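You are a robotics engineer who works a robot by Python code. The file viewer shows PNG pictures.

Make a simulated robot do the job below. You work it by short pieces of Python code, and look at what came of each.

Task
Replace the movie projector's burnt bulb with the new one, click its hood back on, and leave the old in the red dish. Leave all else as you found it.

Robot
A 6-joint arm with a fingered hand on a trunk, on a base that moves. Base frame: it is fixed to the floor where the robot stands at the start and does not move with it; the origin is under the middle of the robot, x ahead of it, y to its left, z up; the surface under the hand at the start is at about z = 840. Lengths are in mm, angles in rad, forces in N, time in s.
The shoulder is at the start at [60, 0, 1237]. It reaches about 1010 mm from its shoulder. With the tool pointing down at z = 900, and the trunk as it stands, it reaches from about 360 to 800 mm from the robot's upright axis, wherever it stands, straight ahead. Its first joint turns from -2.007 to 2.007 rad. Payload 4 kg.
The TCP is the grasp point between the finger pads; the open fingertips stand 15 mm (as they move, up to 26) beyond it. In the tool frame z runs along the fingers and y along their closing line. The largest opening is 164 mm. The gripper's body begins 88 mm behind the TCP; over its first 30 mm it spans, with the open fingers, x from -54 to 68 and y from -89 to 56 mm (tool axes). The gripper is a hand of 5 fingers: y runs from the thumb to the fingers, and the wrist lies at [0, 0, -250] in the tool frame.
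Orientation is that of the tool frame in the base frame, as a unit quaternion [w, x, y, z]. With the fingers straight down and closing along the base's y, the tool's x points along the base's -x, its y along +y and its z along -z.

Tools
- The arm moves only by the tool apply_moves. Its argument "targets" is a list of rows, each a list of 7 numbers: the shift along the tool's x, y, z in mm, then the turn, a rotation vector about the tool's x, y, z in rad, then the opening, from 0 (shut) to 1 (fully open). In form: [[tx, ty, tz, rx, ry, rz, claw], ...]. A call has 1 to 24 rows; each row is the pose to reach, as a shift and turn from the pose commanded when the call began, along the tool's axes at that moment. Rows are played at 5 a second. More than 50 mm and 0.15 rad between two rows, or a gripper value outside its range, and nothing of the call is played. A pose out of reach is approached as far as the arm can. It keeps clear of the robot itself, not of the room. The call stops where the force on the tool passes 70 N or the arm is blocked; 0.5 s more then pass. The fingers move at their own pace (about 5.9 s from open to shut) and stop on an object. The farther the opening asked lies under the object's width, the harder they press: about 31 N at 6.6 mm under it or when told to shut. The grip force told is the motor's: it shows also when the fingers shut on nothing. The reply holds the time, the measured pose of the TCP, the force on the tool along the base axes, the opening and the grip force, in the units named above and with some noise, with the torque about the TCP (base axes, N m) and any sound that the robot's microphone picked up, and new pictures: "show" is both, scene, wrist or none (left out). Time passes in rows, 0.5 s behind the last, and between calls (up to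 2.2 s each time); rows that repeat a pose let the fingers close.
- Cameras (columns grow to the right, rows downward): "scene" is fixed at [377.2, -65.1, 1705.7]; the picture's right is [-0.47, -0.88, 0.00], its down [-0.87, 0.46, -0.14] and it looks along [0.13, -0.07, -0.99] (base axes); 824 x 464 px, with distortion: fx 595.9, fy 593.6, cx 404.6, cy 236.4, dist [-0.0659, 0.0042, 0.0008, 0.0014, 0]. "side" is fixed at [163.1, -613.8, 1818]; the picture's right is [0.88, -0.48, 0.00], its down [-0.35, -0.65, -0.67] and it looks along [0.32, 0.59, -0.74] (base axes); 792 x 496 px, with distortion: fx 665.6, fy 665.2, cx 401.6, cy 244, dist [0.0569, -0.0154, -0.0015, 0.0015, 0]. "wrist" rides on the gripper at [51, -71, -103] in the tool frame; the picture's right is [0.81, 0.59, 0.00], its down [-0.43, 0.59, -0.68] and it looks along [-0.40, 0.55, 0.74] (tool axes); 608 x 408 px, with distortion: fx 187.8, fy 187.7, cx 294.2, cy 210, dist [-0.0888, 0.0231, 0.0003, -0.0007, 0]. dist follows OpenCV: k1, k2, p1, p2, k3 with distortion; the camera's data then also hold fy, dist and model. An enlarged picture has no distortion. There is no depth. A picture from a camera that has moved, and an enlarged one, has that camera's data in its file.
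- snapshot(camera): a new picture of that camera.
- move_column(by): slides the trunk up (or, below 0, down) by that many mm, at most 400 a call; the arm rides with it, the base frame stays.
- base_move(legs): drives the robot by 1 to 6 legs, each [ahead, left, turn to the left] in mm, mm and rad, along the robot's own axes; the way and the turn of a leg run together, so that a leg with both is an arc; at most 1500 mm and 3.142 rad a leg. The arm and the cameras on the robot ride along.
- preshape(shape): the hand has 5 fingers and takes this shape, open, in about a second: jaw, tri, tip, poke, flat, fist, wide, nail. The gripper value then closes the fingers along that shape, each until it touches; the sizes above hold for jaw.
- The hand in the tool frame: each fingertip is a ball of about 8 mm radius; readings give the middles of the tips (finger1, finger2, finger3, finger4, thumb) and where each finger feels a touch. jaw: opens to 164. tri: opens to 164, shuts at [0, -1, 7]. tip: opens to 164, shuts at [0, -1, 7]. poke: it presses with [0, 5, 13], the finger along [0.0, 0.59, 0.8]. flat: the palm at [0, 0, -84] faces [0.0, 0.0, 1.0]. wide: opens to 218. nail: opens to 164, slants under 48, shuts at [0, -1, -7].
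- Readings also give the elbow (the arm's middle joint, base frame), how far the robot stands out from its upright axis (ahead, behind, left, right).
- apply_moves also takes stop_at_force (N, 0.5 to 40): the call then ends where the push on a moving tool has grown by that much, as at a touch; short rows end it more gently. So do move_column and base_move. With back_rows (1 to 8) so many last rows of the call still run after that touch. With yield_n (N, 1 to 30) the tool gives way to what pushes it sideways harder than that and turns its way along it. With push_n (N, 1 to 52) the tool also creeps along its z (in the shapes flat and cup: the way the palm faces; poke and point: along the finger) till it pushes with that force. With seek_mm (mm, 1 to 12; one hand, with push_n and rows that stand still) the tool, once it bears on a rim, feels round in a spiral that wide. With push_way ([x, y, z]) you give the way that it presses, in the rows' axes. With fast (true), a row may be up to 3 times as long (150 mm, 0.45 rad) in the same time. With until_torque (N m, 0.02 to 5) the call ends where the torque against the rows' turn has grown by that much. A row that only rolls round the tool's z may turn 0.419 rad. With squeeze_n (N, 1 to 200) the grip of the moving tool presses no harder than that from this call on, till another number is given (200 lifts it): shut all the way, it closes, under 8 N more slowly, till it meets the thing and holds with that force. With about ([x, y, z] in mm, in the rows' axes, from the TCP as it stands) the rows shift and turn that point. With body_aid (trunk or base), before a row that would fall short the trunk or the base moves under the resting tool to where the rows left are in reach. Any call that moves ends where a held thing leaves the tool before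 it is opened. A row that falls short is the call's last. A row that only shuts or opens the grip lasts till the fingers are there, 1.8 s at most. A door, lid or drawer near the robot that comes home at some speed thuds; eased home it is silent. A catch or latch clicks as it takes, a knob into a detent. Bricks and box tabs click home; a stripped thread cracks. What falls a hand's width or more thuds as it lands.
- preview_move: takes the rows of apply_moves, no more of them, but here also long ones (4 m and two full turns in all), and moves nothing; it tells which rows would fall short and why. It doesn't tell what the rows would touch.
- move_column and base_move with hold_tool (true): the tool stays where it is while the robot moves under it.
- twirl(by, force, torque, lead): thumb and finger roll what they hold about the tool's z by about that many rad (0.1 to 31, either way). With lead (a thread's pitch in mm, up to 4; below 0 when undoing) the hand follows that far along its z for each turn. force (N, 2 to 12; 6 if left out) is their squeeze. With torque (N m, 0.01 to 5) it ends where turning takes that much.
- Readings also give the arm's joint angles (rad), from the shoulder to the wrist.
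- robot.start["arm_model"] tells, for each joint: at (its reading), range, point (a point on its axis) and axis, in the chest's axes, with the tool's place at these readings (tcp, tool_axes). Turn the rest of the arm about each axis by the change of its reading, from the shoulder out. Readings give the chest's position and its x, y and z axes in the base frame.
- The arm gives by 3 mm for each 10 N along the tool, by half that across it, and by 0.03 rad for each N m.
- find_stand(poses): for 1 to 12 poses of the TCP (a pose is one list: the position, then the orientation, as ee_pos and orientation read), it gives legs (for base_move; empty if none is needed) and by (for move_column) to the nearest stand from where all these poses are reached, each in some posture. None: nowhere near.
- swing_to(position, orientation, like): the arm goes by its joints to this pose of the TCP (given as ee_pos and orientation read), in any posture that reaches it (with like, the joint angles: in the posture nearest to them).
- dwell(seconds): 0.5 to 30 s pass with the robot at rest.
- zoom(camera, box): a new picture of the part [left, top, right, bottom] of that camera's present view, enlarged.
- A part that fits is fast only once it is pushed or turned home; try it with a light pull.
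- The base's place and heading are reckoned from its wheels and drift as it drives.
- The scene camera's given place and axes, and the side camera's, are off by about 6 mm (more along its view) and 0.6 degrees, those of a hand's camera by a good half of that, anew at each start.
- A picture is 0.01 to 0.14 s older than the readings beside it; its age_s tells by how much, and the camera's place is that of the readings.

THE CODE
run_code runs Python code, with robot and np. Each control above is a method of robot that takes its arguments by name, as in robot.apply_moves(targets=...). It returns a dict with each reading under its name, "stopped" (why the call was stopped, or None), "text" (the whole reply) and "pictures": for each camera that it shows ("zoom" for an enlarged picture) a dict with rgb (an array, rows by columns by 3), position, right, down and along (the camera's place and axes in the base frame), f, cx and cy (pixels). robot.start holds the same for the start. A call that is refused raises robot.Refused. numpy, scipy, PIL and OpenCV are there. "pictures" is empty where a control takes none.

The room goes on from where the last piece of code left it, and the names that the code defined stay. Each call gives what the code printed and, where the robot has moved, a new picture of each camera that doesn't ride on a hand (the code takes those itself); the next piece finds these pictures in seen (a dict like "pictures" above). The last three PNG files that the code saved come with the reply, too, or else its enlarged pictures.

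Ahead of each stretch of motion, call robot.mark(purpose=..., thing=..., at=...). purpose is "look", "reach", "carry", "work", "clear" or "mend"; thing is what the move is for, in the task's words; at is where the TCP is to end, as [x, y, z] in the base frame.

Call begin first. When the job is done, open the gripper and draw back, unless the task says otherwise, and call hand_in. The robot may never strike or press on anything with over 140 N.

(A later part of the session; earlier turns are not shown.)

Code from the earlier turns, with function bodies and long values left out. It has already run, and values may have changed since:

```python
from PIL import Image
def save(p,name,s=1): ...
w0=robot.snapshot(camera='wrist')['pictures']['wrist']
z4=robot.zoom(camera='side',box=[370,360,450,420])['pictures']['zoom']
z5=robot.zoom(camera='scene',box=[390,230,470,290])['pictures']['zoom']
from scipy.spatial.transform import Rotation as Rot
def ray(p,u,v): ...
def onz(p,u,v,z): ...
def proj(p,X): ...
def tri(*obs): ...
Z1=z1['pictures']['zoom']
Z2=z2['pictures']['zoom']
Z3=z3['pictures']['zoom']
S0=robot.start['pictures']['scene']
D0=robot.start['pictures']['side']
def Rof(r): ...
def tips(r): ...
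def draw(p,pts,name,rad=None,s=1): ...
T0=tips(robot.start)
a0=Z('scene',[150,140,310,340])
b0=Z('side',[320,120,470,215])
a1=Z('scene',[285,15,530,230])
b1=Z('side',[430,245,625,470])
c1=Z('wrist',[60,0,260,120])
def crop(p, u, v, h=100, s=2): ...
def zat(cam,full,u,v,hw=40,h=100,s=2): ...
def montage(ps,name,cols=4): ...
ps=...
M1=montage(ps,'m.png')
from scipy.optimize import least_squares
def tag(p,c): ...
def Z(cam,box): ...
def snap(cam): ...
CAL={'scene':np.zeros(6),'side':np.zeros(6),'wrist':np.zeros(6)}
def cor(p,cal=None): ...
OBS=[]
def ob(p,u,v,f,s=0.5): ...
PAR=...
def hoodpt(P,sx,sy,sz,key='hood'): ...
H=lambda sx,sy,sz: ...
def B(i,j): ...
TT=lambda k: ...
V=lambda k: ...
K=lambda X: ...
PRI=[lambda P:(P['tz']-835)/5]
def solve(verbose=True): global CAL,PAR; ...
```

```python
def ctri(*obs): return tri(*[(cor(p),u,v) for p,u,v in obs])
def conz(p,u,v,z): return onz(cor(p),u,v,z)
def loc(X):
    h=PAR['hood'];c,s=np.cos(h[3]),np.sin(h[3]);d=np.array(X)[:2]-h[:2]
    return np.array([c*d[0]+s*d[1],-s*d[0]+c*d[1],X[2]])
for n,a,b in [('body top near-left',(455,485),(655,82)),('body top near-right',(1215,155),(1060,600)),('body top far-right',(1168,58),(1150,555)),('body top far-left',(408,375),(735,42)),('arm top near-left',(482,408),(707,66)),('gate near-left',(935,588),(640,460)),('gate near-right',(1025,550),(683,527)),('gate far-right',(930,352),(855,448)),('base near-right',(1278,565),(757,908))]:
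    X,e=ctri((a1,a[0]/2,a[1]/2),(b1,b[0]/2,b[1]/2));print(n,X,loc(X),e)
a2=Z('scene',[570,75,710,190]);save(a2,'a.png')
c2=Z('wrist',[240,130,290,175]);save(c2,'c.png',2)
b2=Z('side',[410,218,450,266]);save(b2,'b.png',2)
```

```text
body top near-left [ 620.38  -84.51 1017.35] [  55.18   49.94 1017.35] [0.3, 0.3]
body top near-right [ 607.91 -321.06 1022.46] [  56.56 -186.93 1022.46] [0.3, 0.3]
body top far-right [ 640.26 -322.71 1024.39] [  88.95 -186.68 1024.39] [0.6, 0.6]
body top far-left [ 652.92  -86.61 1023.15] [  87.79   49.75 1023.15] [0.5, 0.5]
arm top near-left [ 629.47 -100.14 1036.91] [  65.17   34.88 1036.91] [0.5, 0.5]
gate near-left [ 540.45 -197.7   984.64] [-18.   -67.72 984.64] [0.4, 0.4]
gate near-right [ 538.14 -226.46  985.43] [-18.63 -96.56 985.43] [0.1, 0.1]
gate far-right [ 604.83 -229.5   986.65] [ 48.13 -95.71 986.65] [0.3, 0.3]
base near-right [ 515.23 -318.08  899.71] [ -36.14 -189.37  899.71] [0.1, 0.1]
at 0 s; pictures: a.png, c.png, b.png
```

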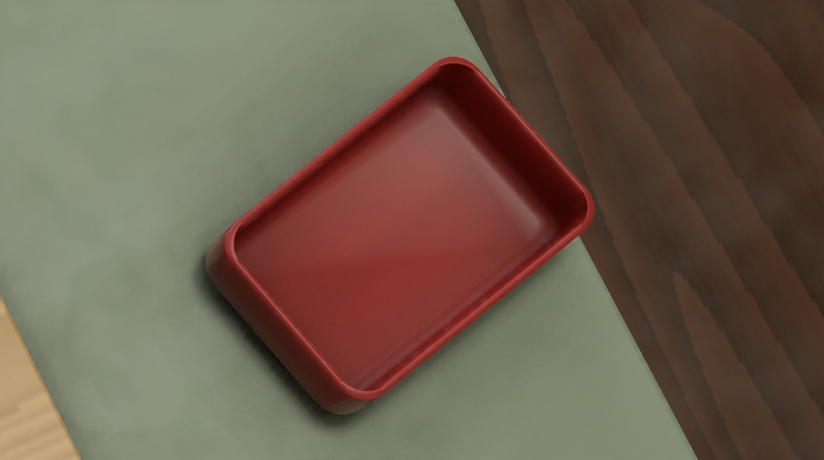

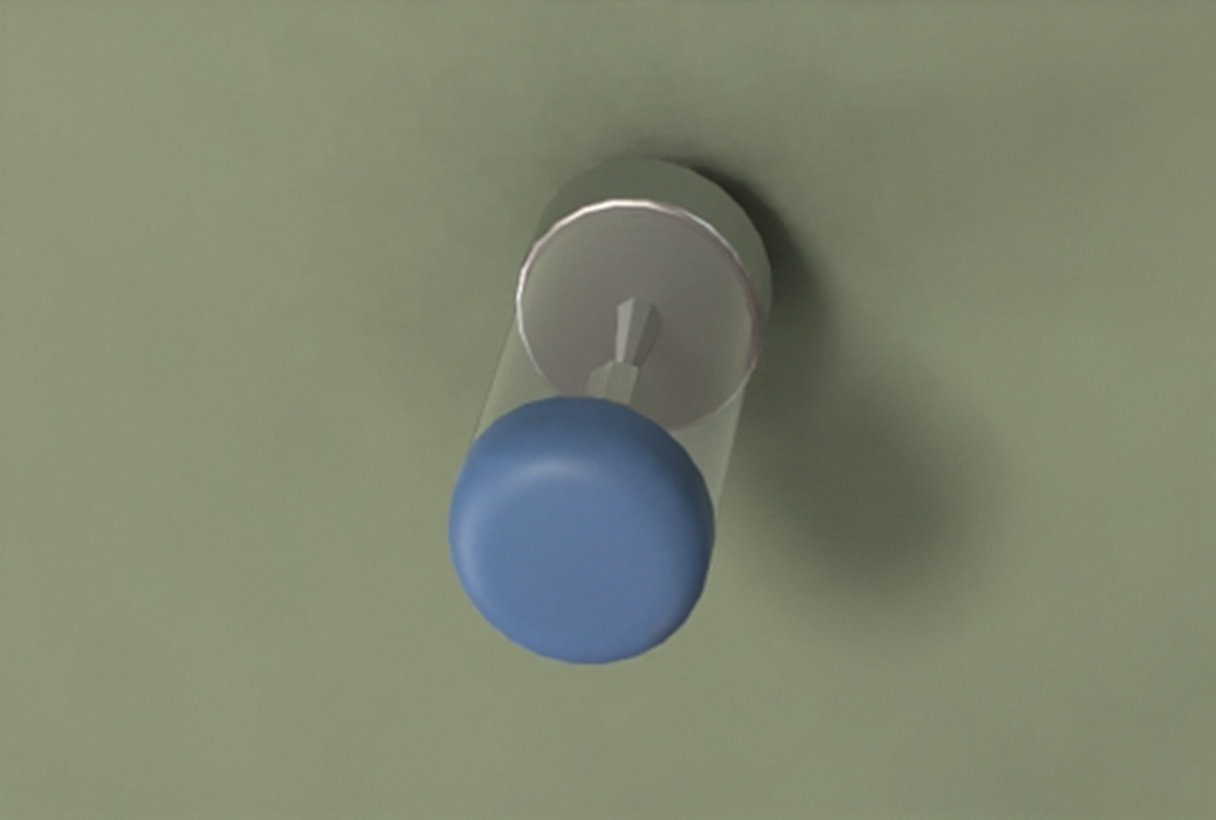

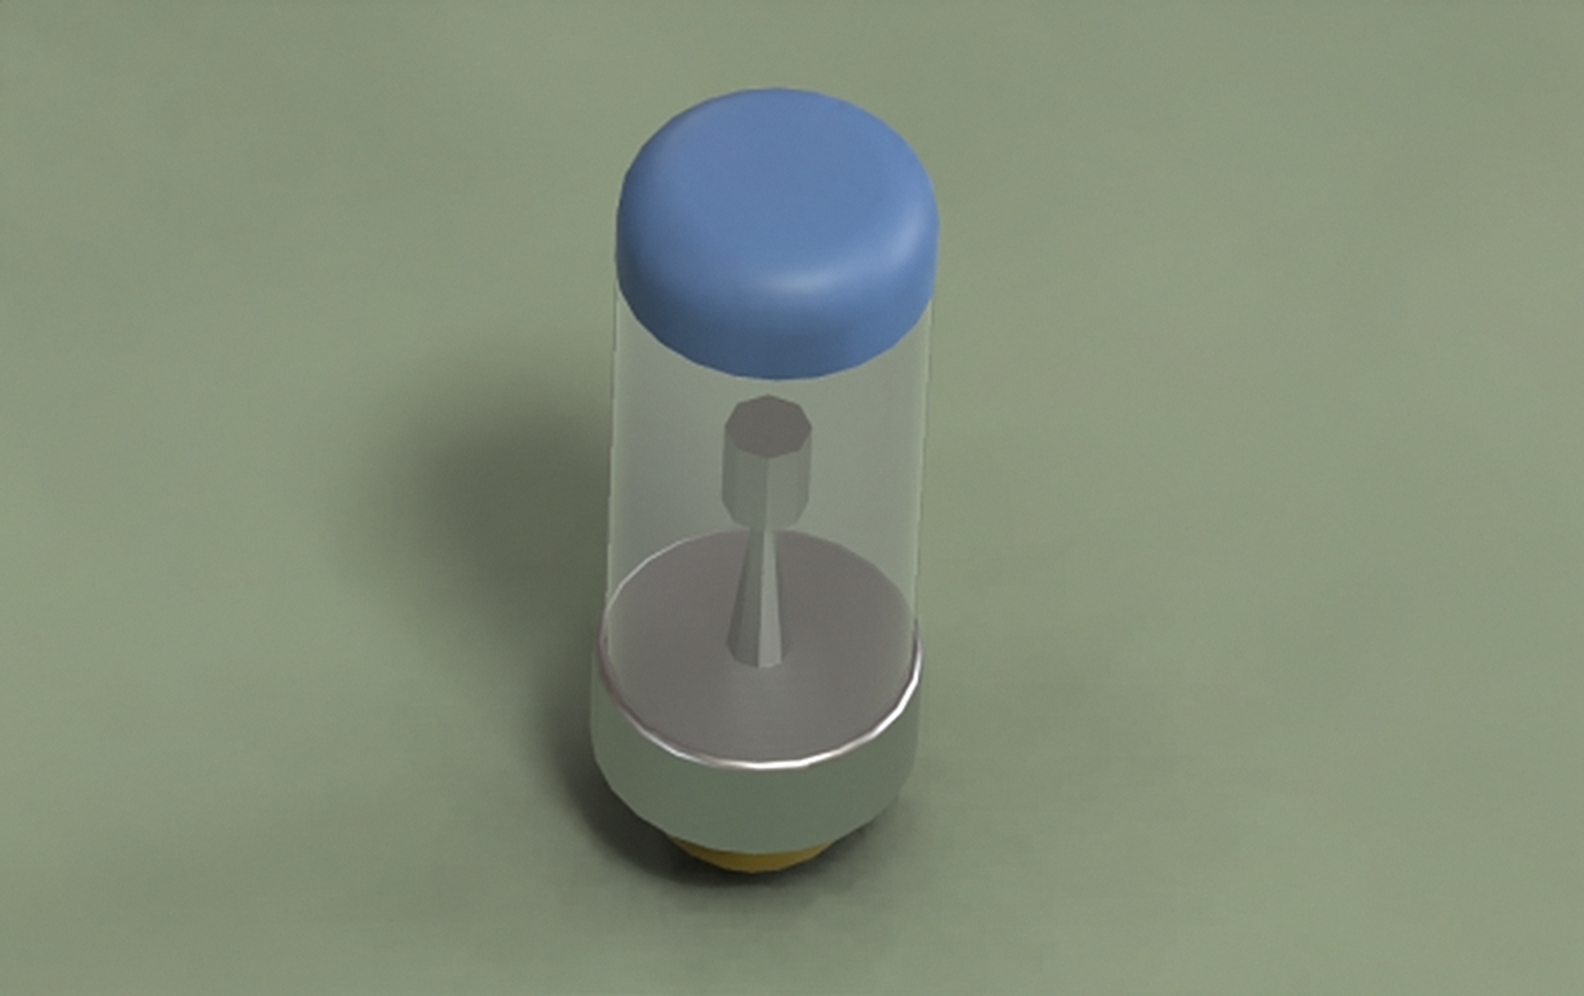

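```python
FA=np.radians([-18,54,126,198,-90])
def fplane(r,p,u,v,i,off=0):
    R=Rof(r);t=np.array(r['ee_pos']);e=R@np.array([np.cos(FA[i]),np.sin(FA[i]),0]);n=np.cross(R[:,2],e)
    o,d=ray(cor(p),u,v)
    if (o-t)@n<0:n=-n
    X=o+d*((t+n*off-o)@n)/(d@n)
    return np.array([(X-t)@e,(X-t)@R[:,2]])
r0=robot.start
for n,uv,i,off in [('f4 pip',(625,78),3,10),('f4 dip',(659,159),3,9),('f4 tip',(664,196),3,0),('f1 base',(235,50),0,0),('f1 pip',(170,218),0,0),('f1 dip',(146,325),0,0),('f1 tip',(137,388),0,0),('th base',(444,62),4,0),('th pip',(490,245),4,0),('th dip',(511,360),4,0)]:
    print(n,fplane(r0,b0,*uv,i,off))
def tool(r,X): return (np.array(X)-r['ee_pos'])@Rof(r)
for n,a,b in [('th pip',(486,153),(490,245)),('th dip',(533,158),(511,360)),('f1 pip disc',(450,367),(192,230)),('f1 dip disc',(489,391),(165,338)),('f4 pip disc',(303,47),(625,78)),('f4 dip disc',(326,45),(659,159))]:
    X,e=ctri((a0,*a),(b0,*b));t=tool(r0,X);print(n,t,np.hypot(*t[:2]),e)
# body face: foot line on the deck
for u,v in [(850,612),(975,785)]: print(loc(conz(b1,u/2,v/2,902.3)))
for u,v in [(975,412),(1160,338)]: print(loc(conz(a1,u/2,v/2,902.3)))
for u,v in [(676,337),(700,366)]: print(loc(conz(c1,u/2,v/2,902.3)))
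for u,v in [(610,595),(655,660)]: print('gate',loc(conz(b1,u/2,v/2,902.3)))
```

```text
f4 pip [ 73.9  -46.72]
f4 dip [ 85.34 -14.98]
f4 tip [90.    7.04]
f1 base [ 45.75 -86.06]
f1 pip [ 72.88 -45.15]
f1 dip [ 84.51 -14.18]
f1 tip [89.72  5.87]
th base [ 49.38 -89.64]
th pip [ 74.58 -45.87]
th dip [ 86.71 -14.09]
th pip [  0.71 -76.51 -47.78] 76.5126940590336 [0.4, 0.4]
th dip [  1.47 -88.59 -16.16] 88.6000317479257 [0.3, 0.3]
f1 pip disc [ 66.37 -30.36 -45.63] 72.98105540956001 [0.2, 0.2]
f1 dip disc [ 77.35 -32.9  -13.56] 84.05892492609465 [0.5, 0.5]
f4 pip disc [-68.04 -32.05 -46.48] 75.20892745196336 [0.6, 0.6]
f4 dip disc [-78.96 -33.9  -13.95] 85.9298816342091 [0.1, 0.1]
[  51.36 -110.97  902.3 ]
[  52.51 -184.78  902.3 ]
[  51.08 -118.67  902.3 ]
[  49.75 -185.85  902.3 ]
[ 51.21  31.41 902.3 ]
[ 51.24  37.96 902.3 ]
gate [-21.15 -68.61 902.3 ]
gate [-20.12 -97.64 902.3 ]
at 0 s; pictures: none, as the robot has not moved
```

```python
R_DOWN=np.array([[-1,0,0],[0,1,0],[0,0,-1.]])
def Rz(a): return Rot.from_rotvec([0,0,a]).as_matrix()
def ori(head,tilt):
    # tool y toward heading 'head'; fingers tilted toward that heading by 'tilt'
    return Rz(head-np.pi/2)@R_DOWN@Rot.from_rotvec([-tilt,0,0]).as_matrix()
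CMD={'p':np.array(robot.start['ee_pos'],float),'R':R_DOWN.copy(),'g':164.}
LAST=robot.start
def show(r):
    print('t',r['time'],'pos',r['ee_pos'],'cmd',CMD['p'],'dR',np.degrees(Rot.from_matrix(Rof(r)@CMD['R'].T).as_rotvec()),'F',r['ft_force'],'M',r['moment'],'gap',r['finger_gap'],'grip',r['finger_force'],'stopped',r['stopped'])
def torows(poses):
    return [list(map(float,np.r_[CMD['R'].T@(p-CMD['p']),Rot.from_matrix(CMD['R'].T@R).as_rotvec(),np.clip(g/164,0,1)])) for p,R,g in poses]
def play(poses,full=False,**kw):
    global LAST
    r=robot.apply_moves(targets=torows(poses),**kw);LAST=r
    p,R,g=poses[-1];CMD.update(p=np.array(p,float),R=R.copy(),g=g)
    if r['stopped'] or 'push_n' in kw or 'yield_n' in kw: CMD.update(p=np.array(r['ee_pos'],float))
    if 'yield_n' in kw: CMD.update(R=Rof(r))
    show(r)
    if full or r['stopped']: print(r['text'])
    return r
from scipy.interpolate import BSpline
def path(ctrl,R1=None,g1=None,n=None,step=38,rwin=(0,1),gwin=(0,1)):
    # smooth B-spline from the commanded pose through control polygon 'ctrl'
    P=np.array([CMD['p']]+[np.array(c,float) for c in ctrl]);k=min(2,len(P)-1)
    t=np.r_[[0]*k,np.linspace(0,1,len(P)-k+1),[1]*k];C=BSpline(t,P,k)(np.linspace(0,1,600))
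    L=np.r_[0,np.cumsum(np.linalg.norm(np.diff(C,axis=0),axis=1))]+np.arange(600)*1e-9
    R0=CMD['R'];R1=R0 if R1 is None else R1;g0=CMD['g'];g1=g0 if g1 is None else g1
    rv=Rot.from_matrix(R0.T@R1).as_rotvec()
    if n is None: n=int(min(24,max(3,np.ceil(L[-1]/step*1.35),np.ceil(np.linalg.norm(rv)/.13*1.35/(rwin[1]-rwin[0])))))
    def ease(x,a=.25):
        x=np.clip(x,0,1);v=1/(1-a)
        return v*x*x/(2*a) if x<a else (1-v*(1-x)**2/(2*a) if x>1-a else v*(x-a/2))
    out=[]
    for i in range(1,n+1):
        x=i/n;s=ease(x)*L[-1];p=np.array([np.interp(s,L,C[:,j]) for j in range(3)])
        out.append((p,R0@Rot.from_rotvec(rv*ease((x-rwin[0])/(rwin[1]-rwin[0]))).as_matrix(),g0+(g1-g0)*np.clip((x-gwin[0])/(gwin[1]-gwin[0]),0,1)))
    return out
HOOD0=PAR['hood'].copy();YAW=HOOD0[3]
def glob(x,y,z): return np.r_[PAR['hood'][:2],0]+Rz(YAW)@np.array([x,y,z])
R1=ori(YAW,np.radians(18));print(R1)
ps=path([glob(-15,20,1130),glob(-8,0,1060)],R1,74,n=18,gwin=(0,.9))
print(robot.preview_move(targets=torows(ps))['text'])
robot.mark(purpose='reach',thing='hood',at=[float(x) for x in glob(0,0,990)])
r=robot.preshape(shape='tri');print(r['text'])
r1=play(ps,full=True)
b3=Z('side',[380,150,600,340]);w1=snap('wrist')
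draw(cor(b3),tips(r1),'b.png',8,2);draw(cor(w1),tips(r1),'c.png',8,2)
```

```text
[[ 0.06  0.95  0.31]
 [ 1.   -0.06 -0.02]
 [ 0.    0.31 -0.95]]
every row is in reach
fingertips at the last pose, as now bent (base frame): [[534.0, -45.0, 1045.0], [628.0, -82.0, 1077.0], [622.0, -188.0, 1077.0], [524.0, -214.0, 1045.0], [470.0, -126.0, 1026.0]]
time: 0.9
ee_pos: [514.3, 72.4, 1155.6]
orientation: [-0.001, 0.0, 1.0, -0.001]
ft_force: [0.0, 0.2, -0.3]
moment: [-0.03, 0.02, 0.02]
finger_gap: 164.0
finger_force: 0.0
shape: tri
fingertips: [[110.4, -35.6, -9.0], [52.5, 73.0, 6.3], [-53.1, 71.7, 7.1], [-110.0, -36.1, -9.0], [-0.1, -89.7, 6.4]]
joint angles: [-0.159, 0.152, 0.0, 1.955, -0.002, 1.035, -1.412]
elbow: [152.0, 16.5, 1578.6]
trunk travel left (down, up): [-765.0, 225.0]
robot x, y, heading: [-1.1, 1.6, -0.001]
stands out: [638.0, 308.0, 308.0, 308.0]
chest position: [1.8, 0.5, 1236.7]
chest axes: [[1.0, 0.0, -0.001], [0.0, 1.0, -0.001], [0.001, 0.001, 1.0]]
t 5.8 pos [554.5, -131.3, 1061.4] cmd [ 554.39 -130.68 1060.  ] dR [-0.13  0.43  0.13] F [0.0, -0.1, -0.2] M [-0.03, 0.02, 0.04] gap 73.0 grip 0.2 stopped None
time: 5.8
ee_pos: [554.5, -131.3, 1061.4]
orientation: [0.112, 0.718, 0.679, 0.104]
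ft_force: [0.0, -0.1, -0.2]
moment: [-0.03, 0.02, 0.04]
finger_gap: 73.0
finger_force: 0.2
shape: tri
fingertips: [[112.7, -37.7, -10.5], [26.1, 36.2, 7.0], [-26.1, 37.0, 6.6], [-111.7, -35.4, -8.9], [-0.4, -44.7, 7.0]]
joint angles: [0.293, 0.262, 0.0, 2.122, 0.157, 0.461, -0.367]
elbow: [182.9, -35.1, 1567.2]
joints allow a turn about the tool's z of: [3.316, -2.618]
trunk travel left (down, up): [-765.0, 225.0]
robot x, y, heading: [-1.1, 1.6, -0.001]
stands out: [612.0, 308.0, 308.0, 308.0]
chest position: [1.4, 0.3, 1236.4]
chest axes: [[1.0, 0.0, -0.001], [0.0, 1.0, -0.0004], [0.001, 0.0004, 1.0]]
at 6 s; pictures: scene, side, b.png, c.png
```

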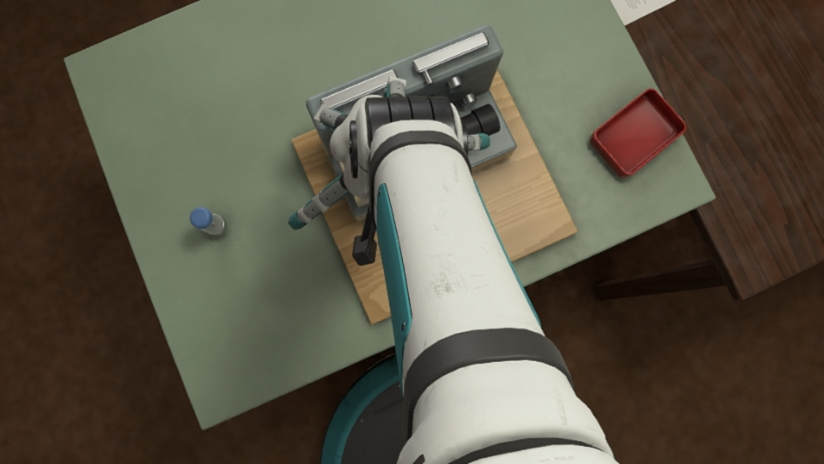

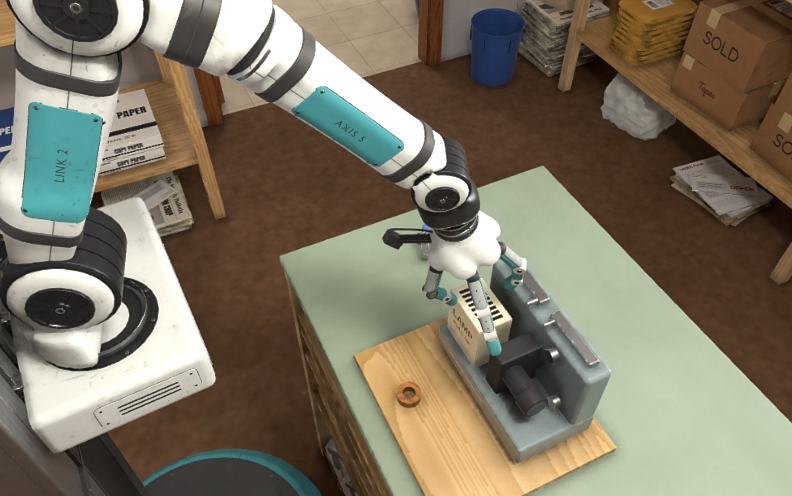

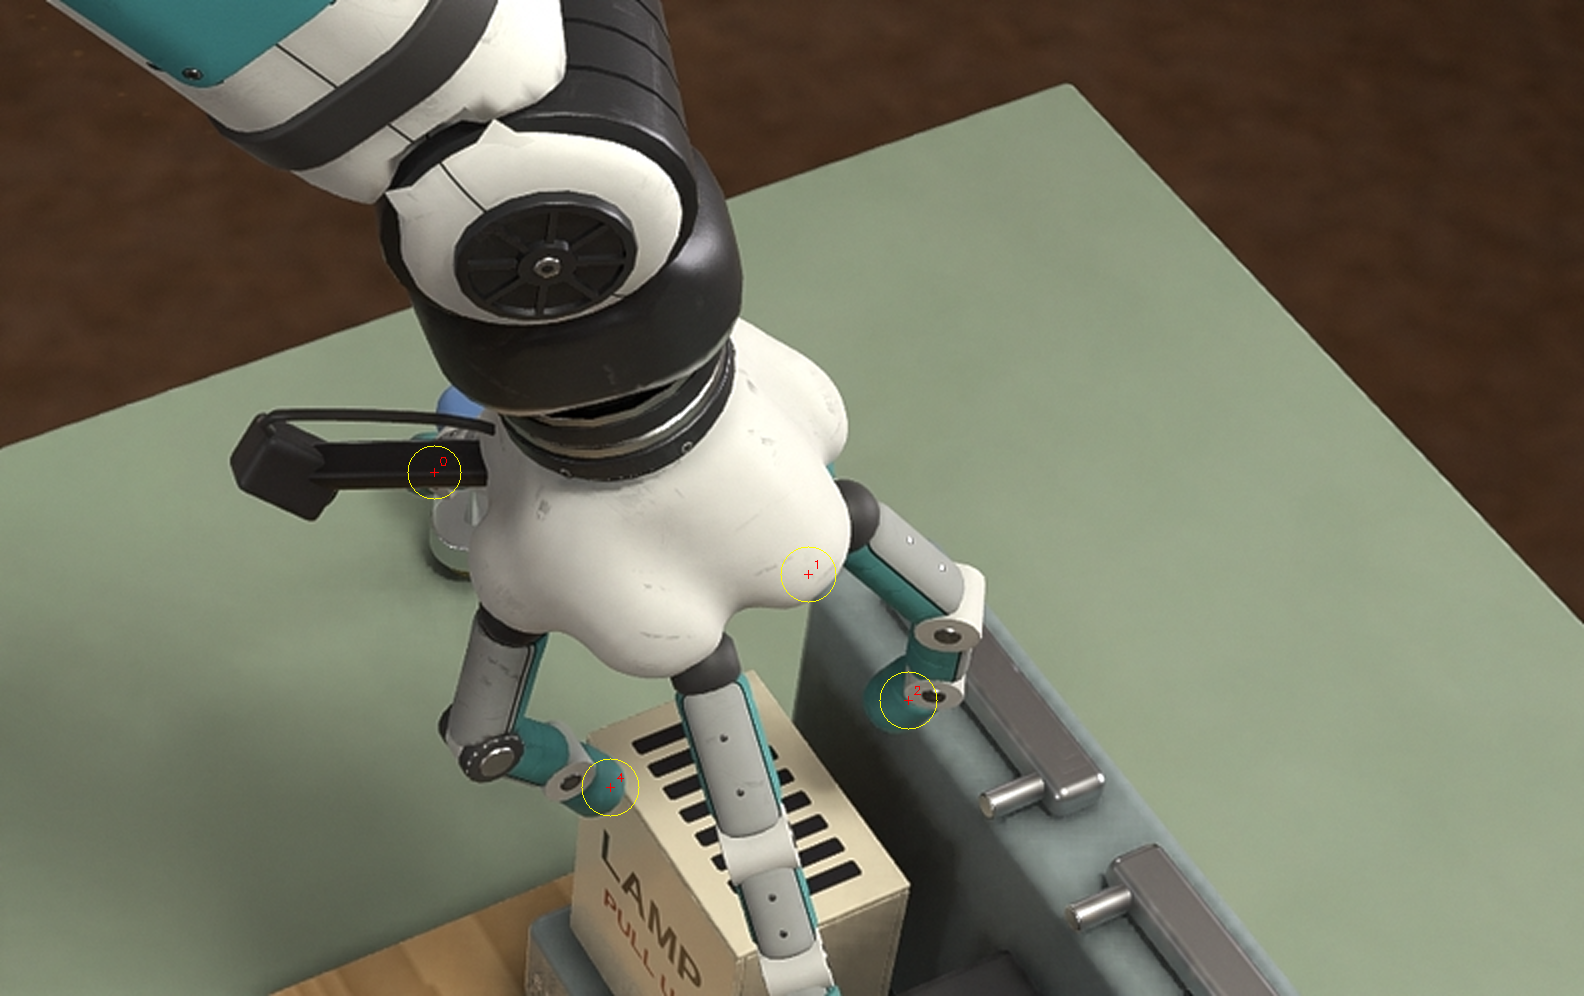

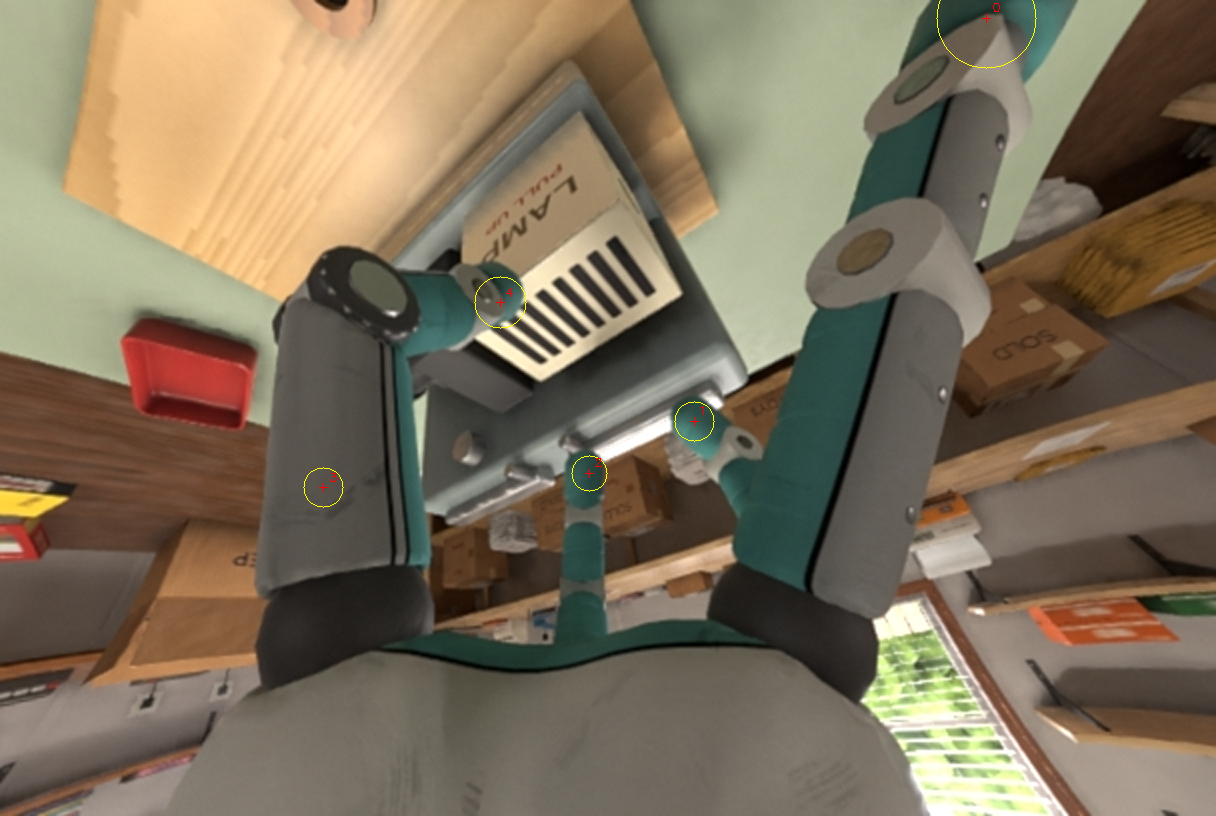

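```python
for n,uv,i,off in [('f3 pip',(947,635),2,10),('f3 dip',(934,696),2,9),('f3 tip',(897,696),2,0),('th pip',(492,760),4,12),('th dip',(570,782),4,10),('th tip',(592,781),4,0)]:
    print(n,fplane(r1,b3,uv[0]/2,uv[1]/2,i,off))
for n,uv,i,off in [('th pip',(376,286),4,12),('th dip',(484,290),4,10),('f2 dip',(745,442),1,9)]:
    print('w',n,fplane(r1,w1,uv[0]/2,uv[1]/2,i,off))
c3=Z('wrist',[215,45,365,200]);save(c3,'c.png',2)
a3=Z('scene',[185,200,235,245]);save(a3,'a.png')
ps=[zat('wrist',w1,*uv,hw=30,h=50,s=3) for uv in [(290,56),(341,147),(270,190),(316,96),(32,94),(359,106),(286,222),(257,236)]]
M2=montage(ps,'m.png')
```

```text
f3 pip [ 64.15 -45.86]
f3 dip [ 55.98 -12.25]
f3 tip [43.06  3.34]
th pip [ 72.03 -54.5 ]
th dip [ 55.51 -21.63]
th tip [48.53  0.26]
w th pip [ 70.43 -46.51]
w th dip [ 54.33 -16.19]
w f2 dip [56.77 -9.64]
at 6 s; pictures: c.png, a.png, m.png
```

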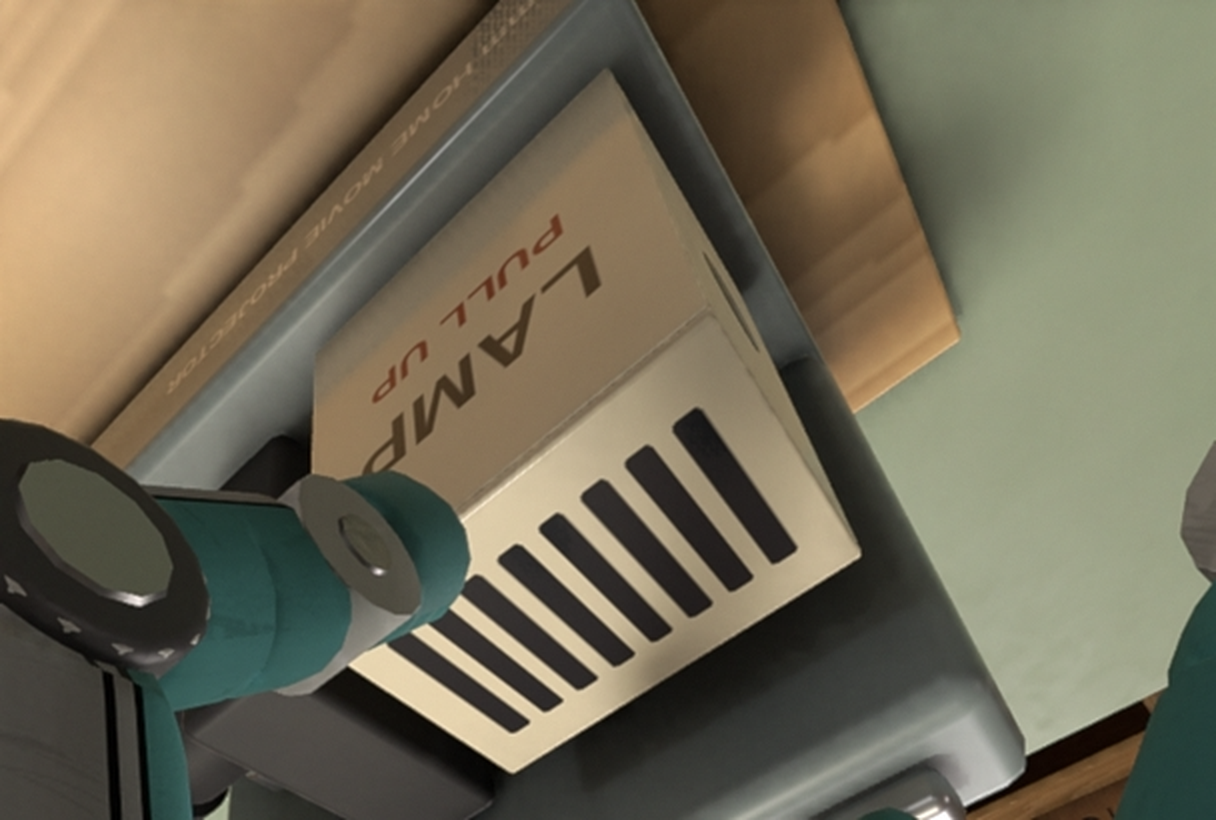

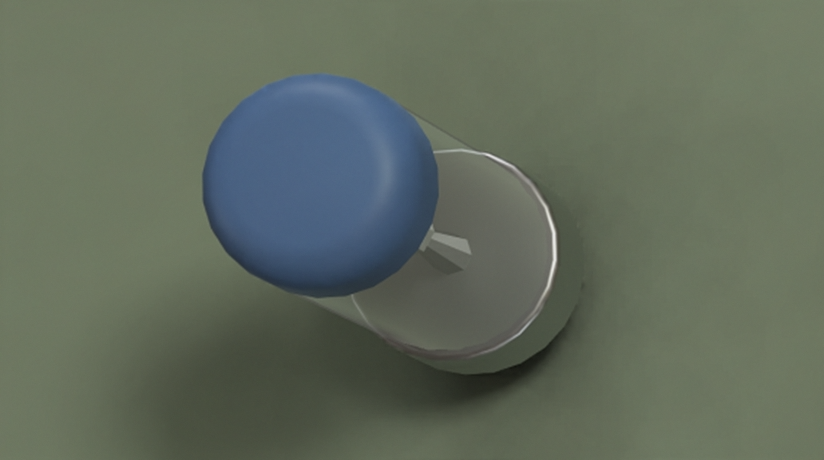

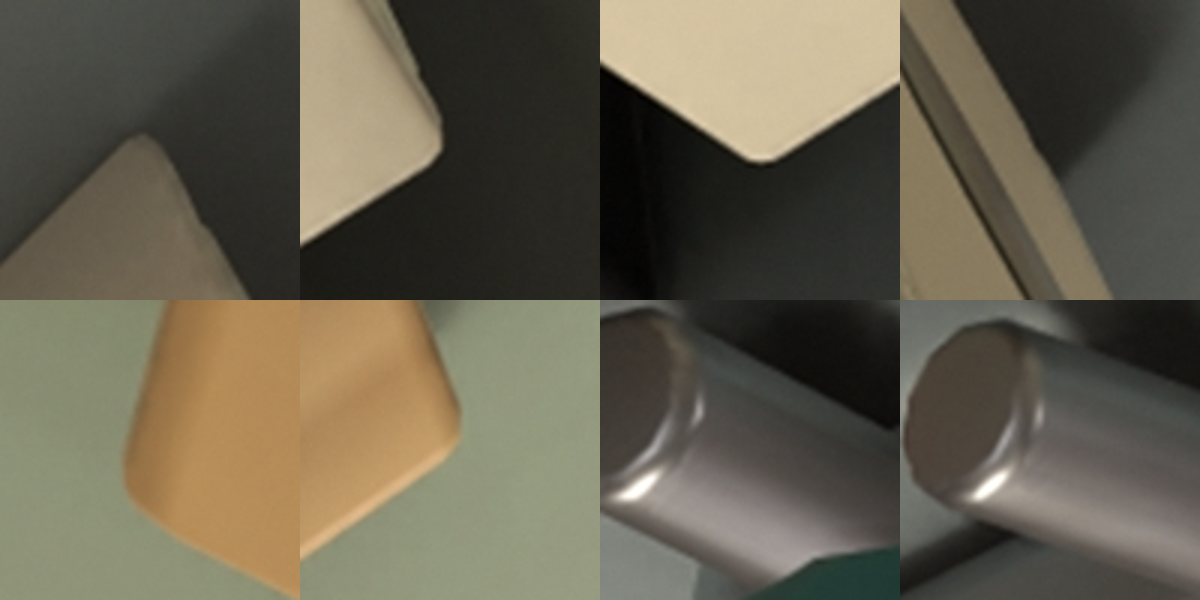

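```python
for u,v,f in [(608,68,H(-1,1,1)),(863,554,H(1,1,0)),(514,775,H(1,-1,0)),(711,312,H(-1,1,0)),(316,353,H(-1,-1,1))]: ob(c3,u/2,v/2,f,.5)
ob(M2[4],160,478,B(0,1),1.2);ob(M2[5],432,420,B(1,0),1.2);ob(M2[6],622,392,V('pin0'),.8);ob(M2[7],965,405,V('pin1'),.8)
PAR['nbz']=np.array([917.,865.])
NB=lambda i:(lambda P:np.r_[P['nb'][:2],P['nbz'][i]])
ob(a3,321,185,NB(0),.6);ob(b2,777/2,233/2,NB(0),.6);ob(c2,582/2,530/2,NB(0),.8)
ob(a3,452,254,NB(1),.6);ob(b2,760/2,648/2,NB(1),.6);ob(c2,640/2,315/2,NB(1),.8)
solve()
for u,v in [(780,371),(808,357)]: print(loc(conz(c3,u/2,v/2,PAR['hood'][2]-PAR['hood'][6])))
def finger(rr,z=7,k=.45):
    def fk(a):
        an=np.array([a[0],a[0]-a[1],a[0]-a[1]*(1+k)]);L=np.array([52,34,21.5])
        return np.array([45,-89])+np.r_[[[0,0]],np.cumsum(np.stack([L*np.sin(an),L*np.cos(an)],1),0)]
    return fk(least_squares(lambda a:fk(a)[-1]-[rr,z],[.5,.6]).x)
for rr in (90,44.7,40,28,23): print(rr,finger(rr).ravel())
```

```text
res [0.5 0.5 0.2 0.1 0.3 0.3 0.3 0.4 0.1 0.3 0.5 0.6 0.3 0.4 0.  0.  0.2 0.5 0.  0.  0.2 0.2 0.2 0.8 0.1 0.1 1.3 0.1 0.1 0.4 0.3 0.3 0.1 1.7 2.9 1.4 0.6
 0.9 1.5 0.4 0.2 0.1 0.7 0.9 0.2 0.6 0.4 0.2 0.3 0.1 0.1 0.1 0.1 0.1 0. ]
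scene [1.   3.54 4.98] [-0.08  0.48 -0.96]
side [-0.68 -0.42 -2.48] [-0.18  0.01  0.2 ]
wrist [2.16 0.85 1.56] [-0.07 -0.15 -0.11]
hood [ 562.786 -132.265 1003.016   -0.053   56.557   88.364   99.021] [0.7  0.66 1.55 0.   0.37 0.5  0.82]
tz [837.848] [3.35]
bz [852.249] [2.33]
t0 [365.428 249.882] [1.48 2.29]
t1 [971.117 216.806] [3.43 2.4 ]
t2 [ 322.313 -572.209] [2.19 3.63]
bd [388.8   -30.687  -0.051 293.29  323.569] [0.65 0.73 0.   1.55 1.62]
ring [ 430.573 -145.077  868.632] [0.63 0.9  2.42]
nb [615.068 107.932 924.511] [1.17 0.97 2.62]
pin0 [ 607.595 -182.492 1033.076] [1.12 1.03 1.68]
pin1 [ 605.196 -225.234 1033.161] [1.12 1.19 1.65]
nbz [921.165 865.239] [2.48 2.74]
[ 51.98  43.67 903.99]
[ 53.62  51.34 903.99]
90 [ 45.   -89.    74.53 -46.2   85.57 -14.04  90.     7.  ]
44.7 [ 45.   -89.    68.14 -42.43  57.81 -10.04  44.7    7.  ]
40 [ 45.   -89.    65.71 -41.3   53.86  -9.44  40.     7.  ]
28 [ 45.   -89.    58.25 -38.72  43.16  -8.25  28.     7.  ]
23 [ 45.   -89.    54.58 -37.89  38.43  -7.97  23.     7.  ]
at 6 s; pictures: none, as the robot has not moved
```

```python
YAW=PAR['hood'][3];HT=PAR['hood'][2]
BOX={'body':([51.5,-193,904],[95,56,1028]),'arm':([63,-58,1028],[80,38,1039]),'pin':([47,-52,1029],[63,-44,1037]),'gate':([-21.5,-100,904],[51.5,-65,987])}
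HB={'hood':([-28.2,-44.2,904],[28.2,44.2,HT])}
def handpts(gap,shape='tri'):
    out=[]
    for i,a in enumerate(FA):
        F=finger(119,-10.5) if (shape=='tri' and i in(0,3)) else finger(gap/2+8)
        P=[];Rr=[]
        for j in range(3):
            for t in np.linspace(0,1,12):
                q=F[j]*(1-t)+F[j+1]*t;P.append([q[0]*np.cos(a),q[0]*np.sin(a),q[1]]);Rr.append([10,9,8][j])
        out.append((np.array(P),np.array(Rr)))
    return out
def clear(p,R,gap,shape='tri',boxes=None):
    res={}
    for i,(P,Rr) in enumerate(handpts(gap,shape)):
        W=(P@R.T+p-glob(0,0,0))@Rz(YAW)
        for k,(lo,hi) in (boxes or BOX).items():
            d=np.maximum(np.array(lo)-W,W-np.array(hi));sd=np.linalg.norm(np.maximum(d,0),axis=1)+np.minimum(d.max(1),0)-Rr
            j=sd.argmin()
            if sd[j]<res.get(k,(15,))[0]: res[k]=(round(float(sd[j]),1),i,int(j))
    return res
for tl in (15,18,22,26):
  for depth in (6,9,12):
    th=np.radians(tl);R=ori(YAW,th);rr=72.4/np.cos(th)/1.809
    p=glob(36.2,0,HT-depth)-R@np.array([0,.809*rr,7])
    print(tl,depth,'gap',round(2*rr-16,1),loc(p),'shut',clear(p,R,2*rr-16),'open',clear(p,R,2*rr-16+6,boxes={**BOX,**HB}))
```

```text
15 6 gap 66.9 [  2.01   0.   995.1 ] shut {'body': (-0.3, 1, 19), 'arm': (11.0, 1, 15), 'pin': (-0.6, 2, 16), 'gate': (13.5, 3, 34)} open {'body': (-1.9, 2, 23), 'arm': (9.7, 2, 19), 'hood': (2.3, 1, 35), 'pin': (-2.1, 2, 16), 'gate': (13.5, 3, 34)}
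15 9 gap 66.9 [  2.01   0.   992.1 ] shut {'body': (-0.3, 2, 18), 'arm': (11.0, 2, 14), 'pin': (-1.2, 2, 15), 'gate': (12.1, 3, 33)} open {'body': (-1.9, 2, 23), 'arm': (9.7, 2, 18), 'hood': (2.3, 1, 35), 'pin': (-2.6, 2, 15), 'gate': (12.1, 3, 33)}
15 12 gap 66.9 [  2.01   0.   989.1 ] shut {'body': (-0.4, 2, 17), 'arm': (10.3, 2, 11), 'pin': (-1.7, 2, 14), 'gate': (10.8, 3, 32)} open {'body': (-1.9, 2, 23), 'arm': (9.5, 2, 11), 'hood': (2.3, 1, 35), 'pin': (-3.0, 2, 14), 'gate': (10.8, 3, 32)}
18 6 gap 68.2 [  1.66   0.   993.15] shut {'body': (1.0, 1, 23), 'arm': (13.0, 1, 19), 'pin': (0.6, 2, 16), 'gate': (12.0, 3, 33)} open {'body': (-0.8, 1, 23), 'arm': (11.4, 2, 20), 'hood': (2.3, 1, 35), 'pin': (-0.9, 2, 16), 'gate': (12.0, 3, 33)}
18 9 gap 68.2 [  1.66   0.   990.15] shut {'body': (1.0, 1, 23), 'arm': (13.1, 1, 18), 'pin': (0.2, 2, 15), 'gate': (10.9, 3, 32)} open {'body': (-0.8, 1, 23), 'arm': (11.6, 2, 19), 'hood': (2.3, 1, 35), 'pin': (-1.2, 2, 15), 'gate': (10.9, 3, 32)}
18 12 gap 68.2 [  1.66   0.   987.15] shut {'body': (1.0, 1, 23), 'arm': (13.2, 1, 17), 'pin': (-0.1, 2, 14), 'gate': (9.9, 3, 31)} open {'body': (-0.8, 1, 23), 'arm': (11.8, 2, 18), 'hood': (2.3, 1, 35), 'pin': (-1.4, 2, 14), 'gate': (9.9, 3, 31)}
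22 6 gap 70.3 [  1.2    0.   990.42] shut {'body': (2.6, 2, 23), 'pin': (2.7, 2, 16), 'gate': (10.6, 3, 31)} open {'body': (0.9, 2, 23), 'arm': (13.6, 1, 21), 'hood': (2.3, 2, 35), 'pin': (1.1, 2, 18), 'gate': (10.6, 3, 31)}
22 9 gap 70.3 [  1.2    0.   987.42] shut {'body': (2.6, 2, 23), 'pin': (2.7, 2, 16), 'gate': (9.8, 3, 30)} open {'body': (0.9, 2, 23), 'arm': (14.1, 2, 20), 'hood': (2.3, 2, 35), 'pin': (1.1, 2, 18), 'gate': (9.8, 3, 30)}
22 12 gap 70.3 [  1.2    0.   984.42] shut {'body': (2.6, 2, 23), 'pin': (2.7, 2, 15), 'gate': (9.3, 3, 29)} open {'body': (0.9, 2, 23), 'arm': (14.5, 2, 19), 'hood': (2.3, 2, 35), 'pin': (1.1, 2, 17), 'gate': (9.3, 3, 29)}
26 6 gap 73.1 [  0.75   0.   987.52] shut {'body': (4.2, 1, 23), 'pin': (4.6, 2, 19), 'gate': (10.0, 3, 29)} open {'body': (2.6, 1, 23), 'hood': (2.2, 2, 35), 'pin': (2.8, 2, 20), 'gate': (10.0, 3, 29)}
26 9 gap 73.1 [  0.75   0.   984.52] shut {'body': (4.2, 1, 23), 'pin': (4.8, 2, 18), 'gate': (9.7, 3, 28)} open {'body': (2.6, 1, 23), 'hood': (2.2, 2, 35), 'pin': (3.0, 2, 19), 'gate': (9.7, 3, 28)}
26 12 gap 73.1 [  0.75   0.   981.52] shut {'body': (4.2, 1, 23), 'pin': (5.1, 2, 17), 'gate': (9.7, 3, 28)} open {'body': (2.6, 1, 23), 'hood': (2.2, 2, 35), 'pin': (3.4, 2, 18), 'gate': (9.7, 3, 28)}
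at 6 s; pictures: none, as the robot has not moved
```

```python
RH=ori(YAW,np.radians(22.5))
robot.mark(purpose='reach',thing='hood',at=[float(x) for x in glob(1,3,986)])
r=play(path([glob(-4,3,1028),glob(.5,3,1009)],RH,76,n=5))
e=np.array(r['ee_pos'])-CMD['p'];print([loc(t) for t in tips(r)])
r2=play(path([glob(.8,3,1003)-e*.7,glob(.8,3,986)-e*.7],n=5),stop_at_force=5,full=True)
print([loc(t) for t in tips(r2)])
b4=Z('side',[400,240,560,370]);c4=Z('wrist',[170,60,420,290])
draw(cor(b4),tips(r2),'b.png',8,2);draw(cor(c4),np.r_[tips(r2),[hoodpt(PAR,a,b,c) for a in(-1,1) for b in(-1,1) for c in (0,1)]],'c.png',None,2)
```

```text
t 7.0 pos [563.1, -130.0, 1008.8] cmd [ 563.45 -129.3  1009.  ] dR [-0.17  0.31 -0.2 ] F [0.0, 0.0, 0.0] M [-0.03, 0.01, 0.02] gap 74.9 grip 0.1 stopped None
[array([ -38.3 ,  115.1 , 1003.91]), array([  37.37,   28.68, 1016.82]), array([  36.63,  -24.62, 1016.23]), array([ -38.77, -110.8 , 1004.99]), array([-39.64,   2.74, 985.2 ])]
t 8.5 pos [562.8, -128.0, 987.0] cmd [ 563.99 -128.82  986.14] dR [-0.01  0.31 -0.16] F [1.3, -0.1, 0.9] M [-0.01, -0.03, 0.02] gap 75.3 grip 0.1 stopped None
time: 8.5
ee_pos: [562.8, -128.0, 987.0]
orientation: [0.14, 0.713, 0.674, 0.132]
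ft_force: [1.3, -0.1, 0.9]
moment: [-0.01, -0.03, 0.02]
finger_gap: 75.3
finger_force: 0.1
shape: tri
fingertips: [[112.7, -37.7, -10.5], [26.5, 37.4, 6.5], [-26.4, 38.1, 6.9], [-113.2, -37.3, -10.7], [0.4, -45.8, 6.8]]
touch: [-, -, [-27.3, 30.8, 3.5], -, -]
joint angles: [0.295, 0.421, 0.0, 2.168, 0.483, 0.197, -0.696]
elbow: [233.9, -53.1, 1543.3]
joints allow a turn about the tool's z of: [3.665, -2.269]
trunk travel left (down, up): [-765.0, 225.0]
robot x, y, heading: [-1.1, 1.6, -0.001]
stands out: [620.0, 308.0, 308.0, 308.0]
chest position: [1.8, 0.2, 1236.4]
chest axes: [[1.0, 0.0, -0.0013], [0.0, 1.0, -0.0003], [0.0013, 0.0003, 1.0]]
[array([-38.76, 117.07, 982.43]), array([ 36.95,  30.66, 995.09]), array([ 37.59, -22.25, 995.01]), array([ -39.12, -108.83,  982.87]), array([-40.05,   4.76, 963.4 ])]
at 8 s; pictures: scene, side, b.png, c.png
```

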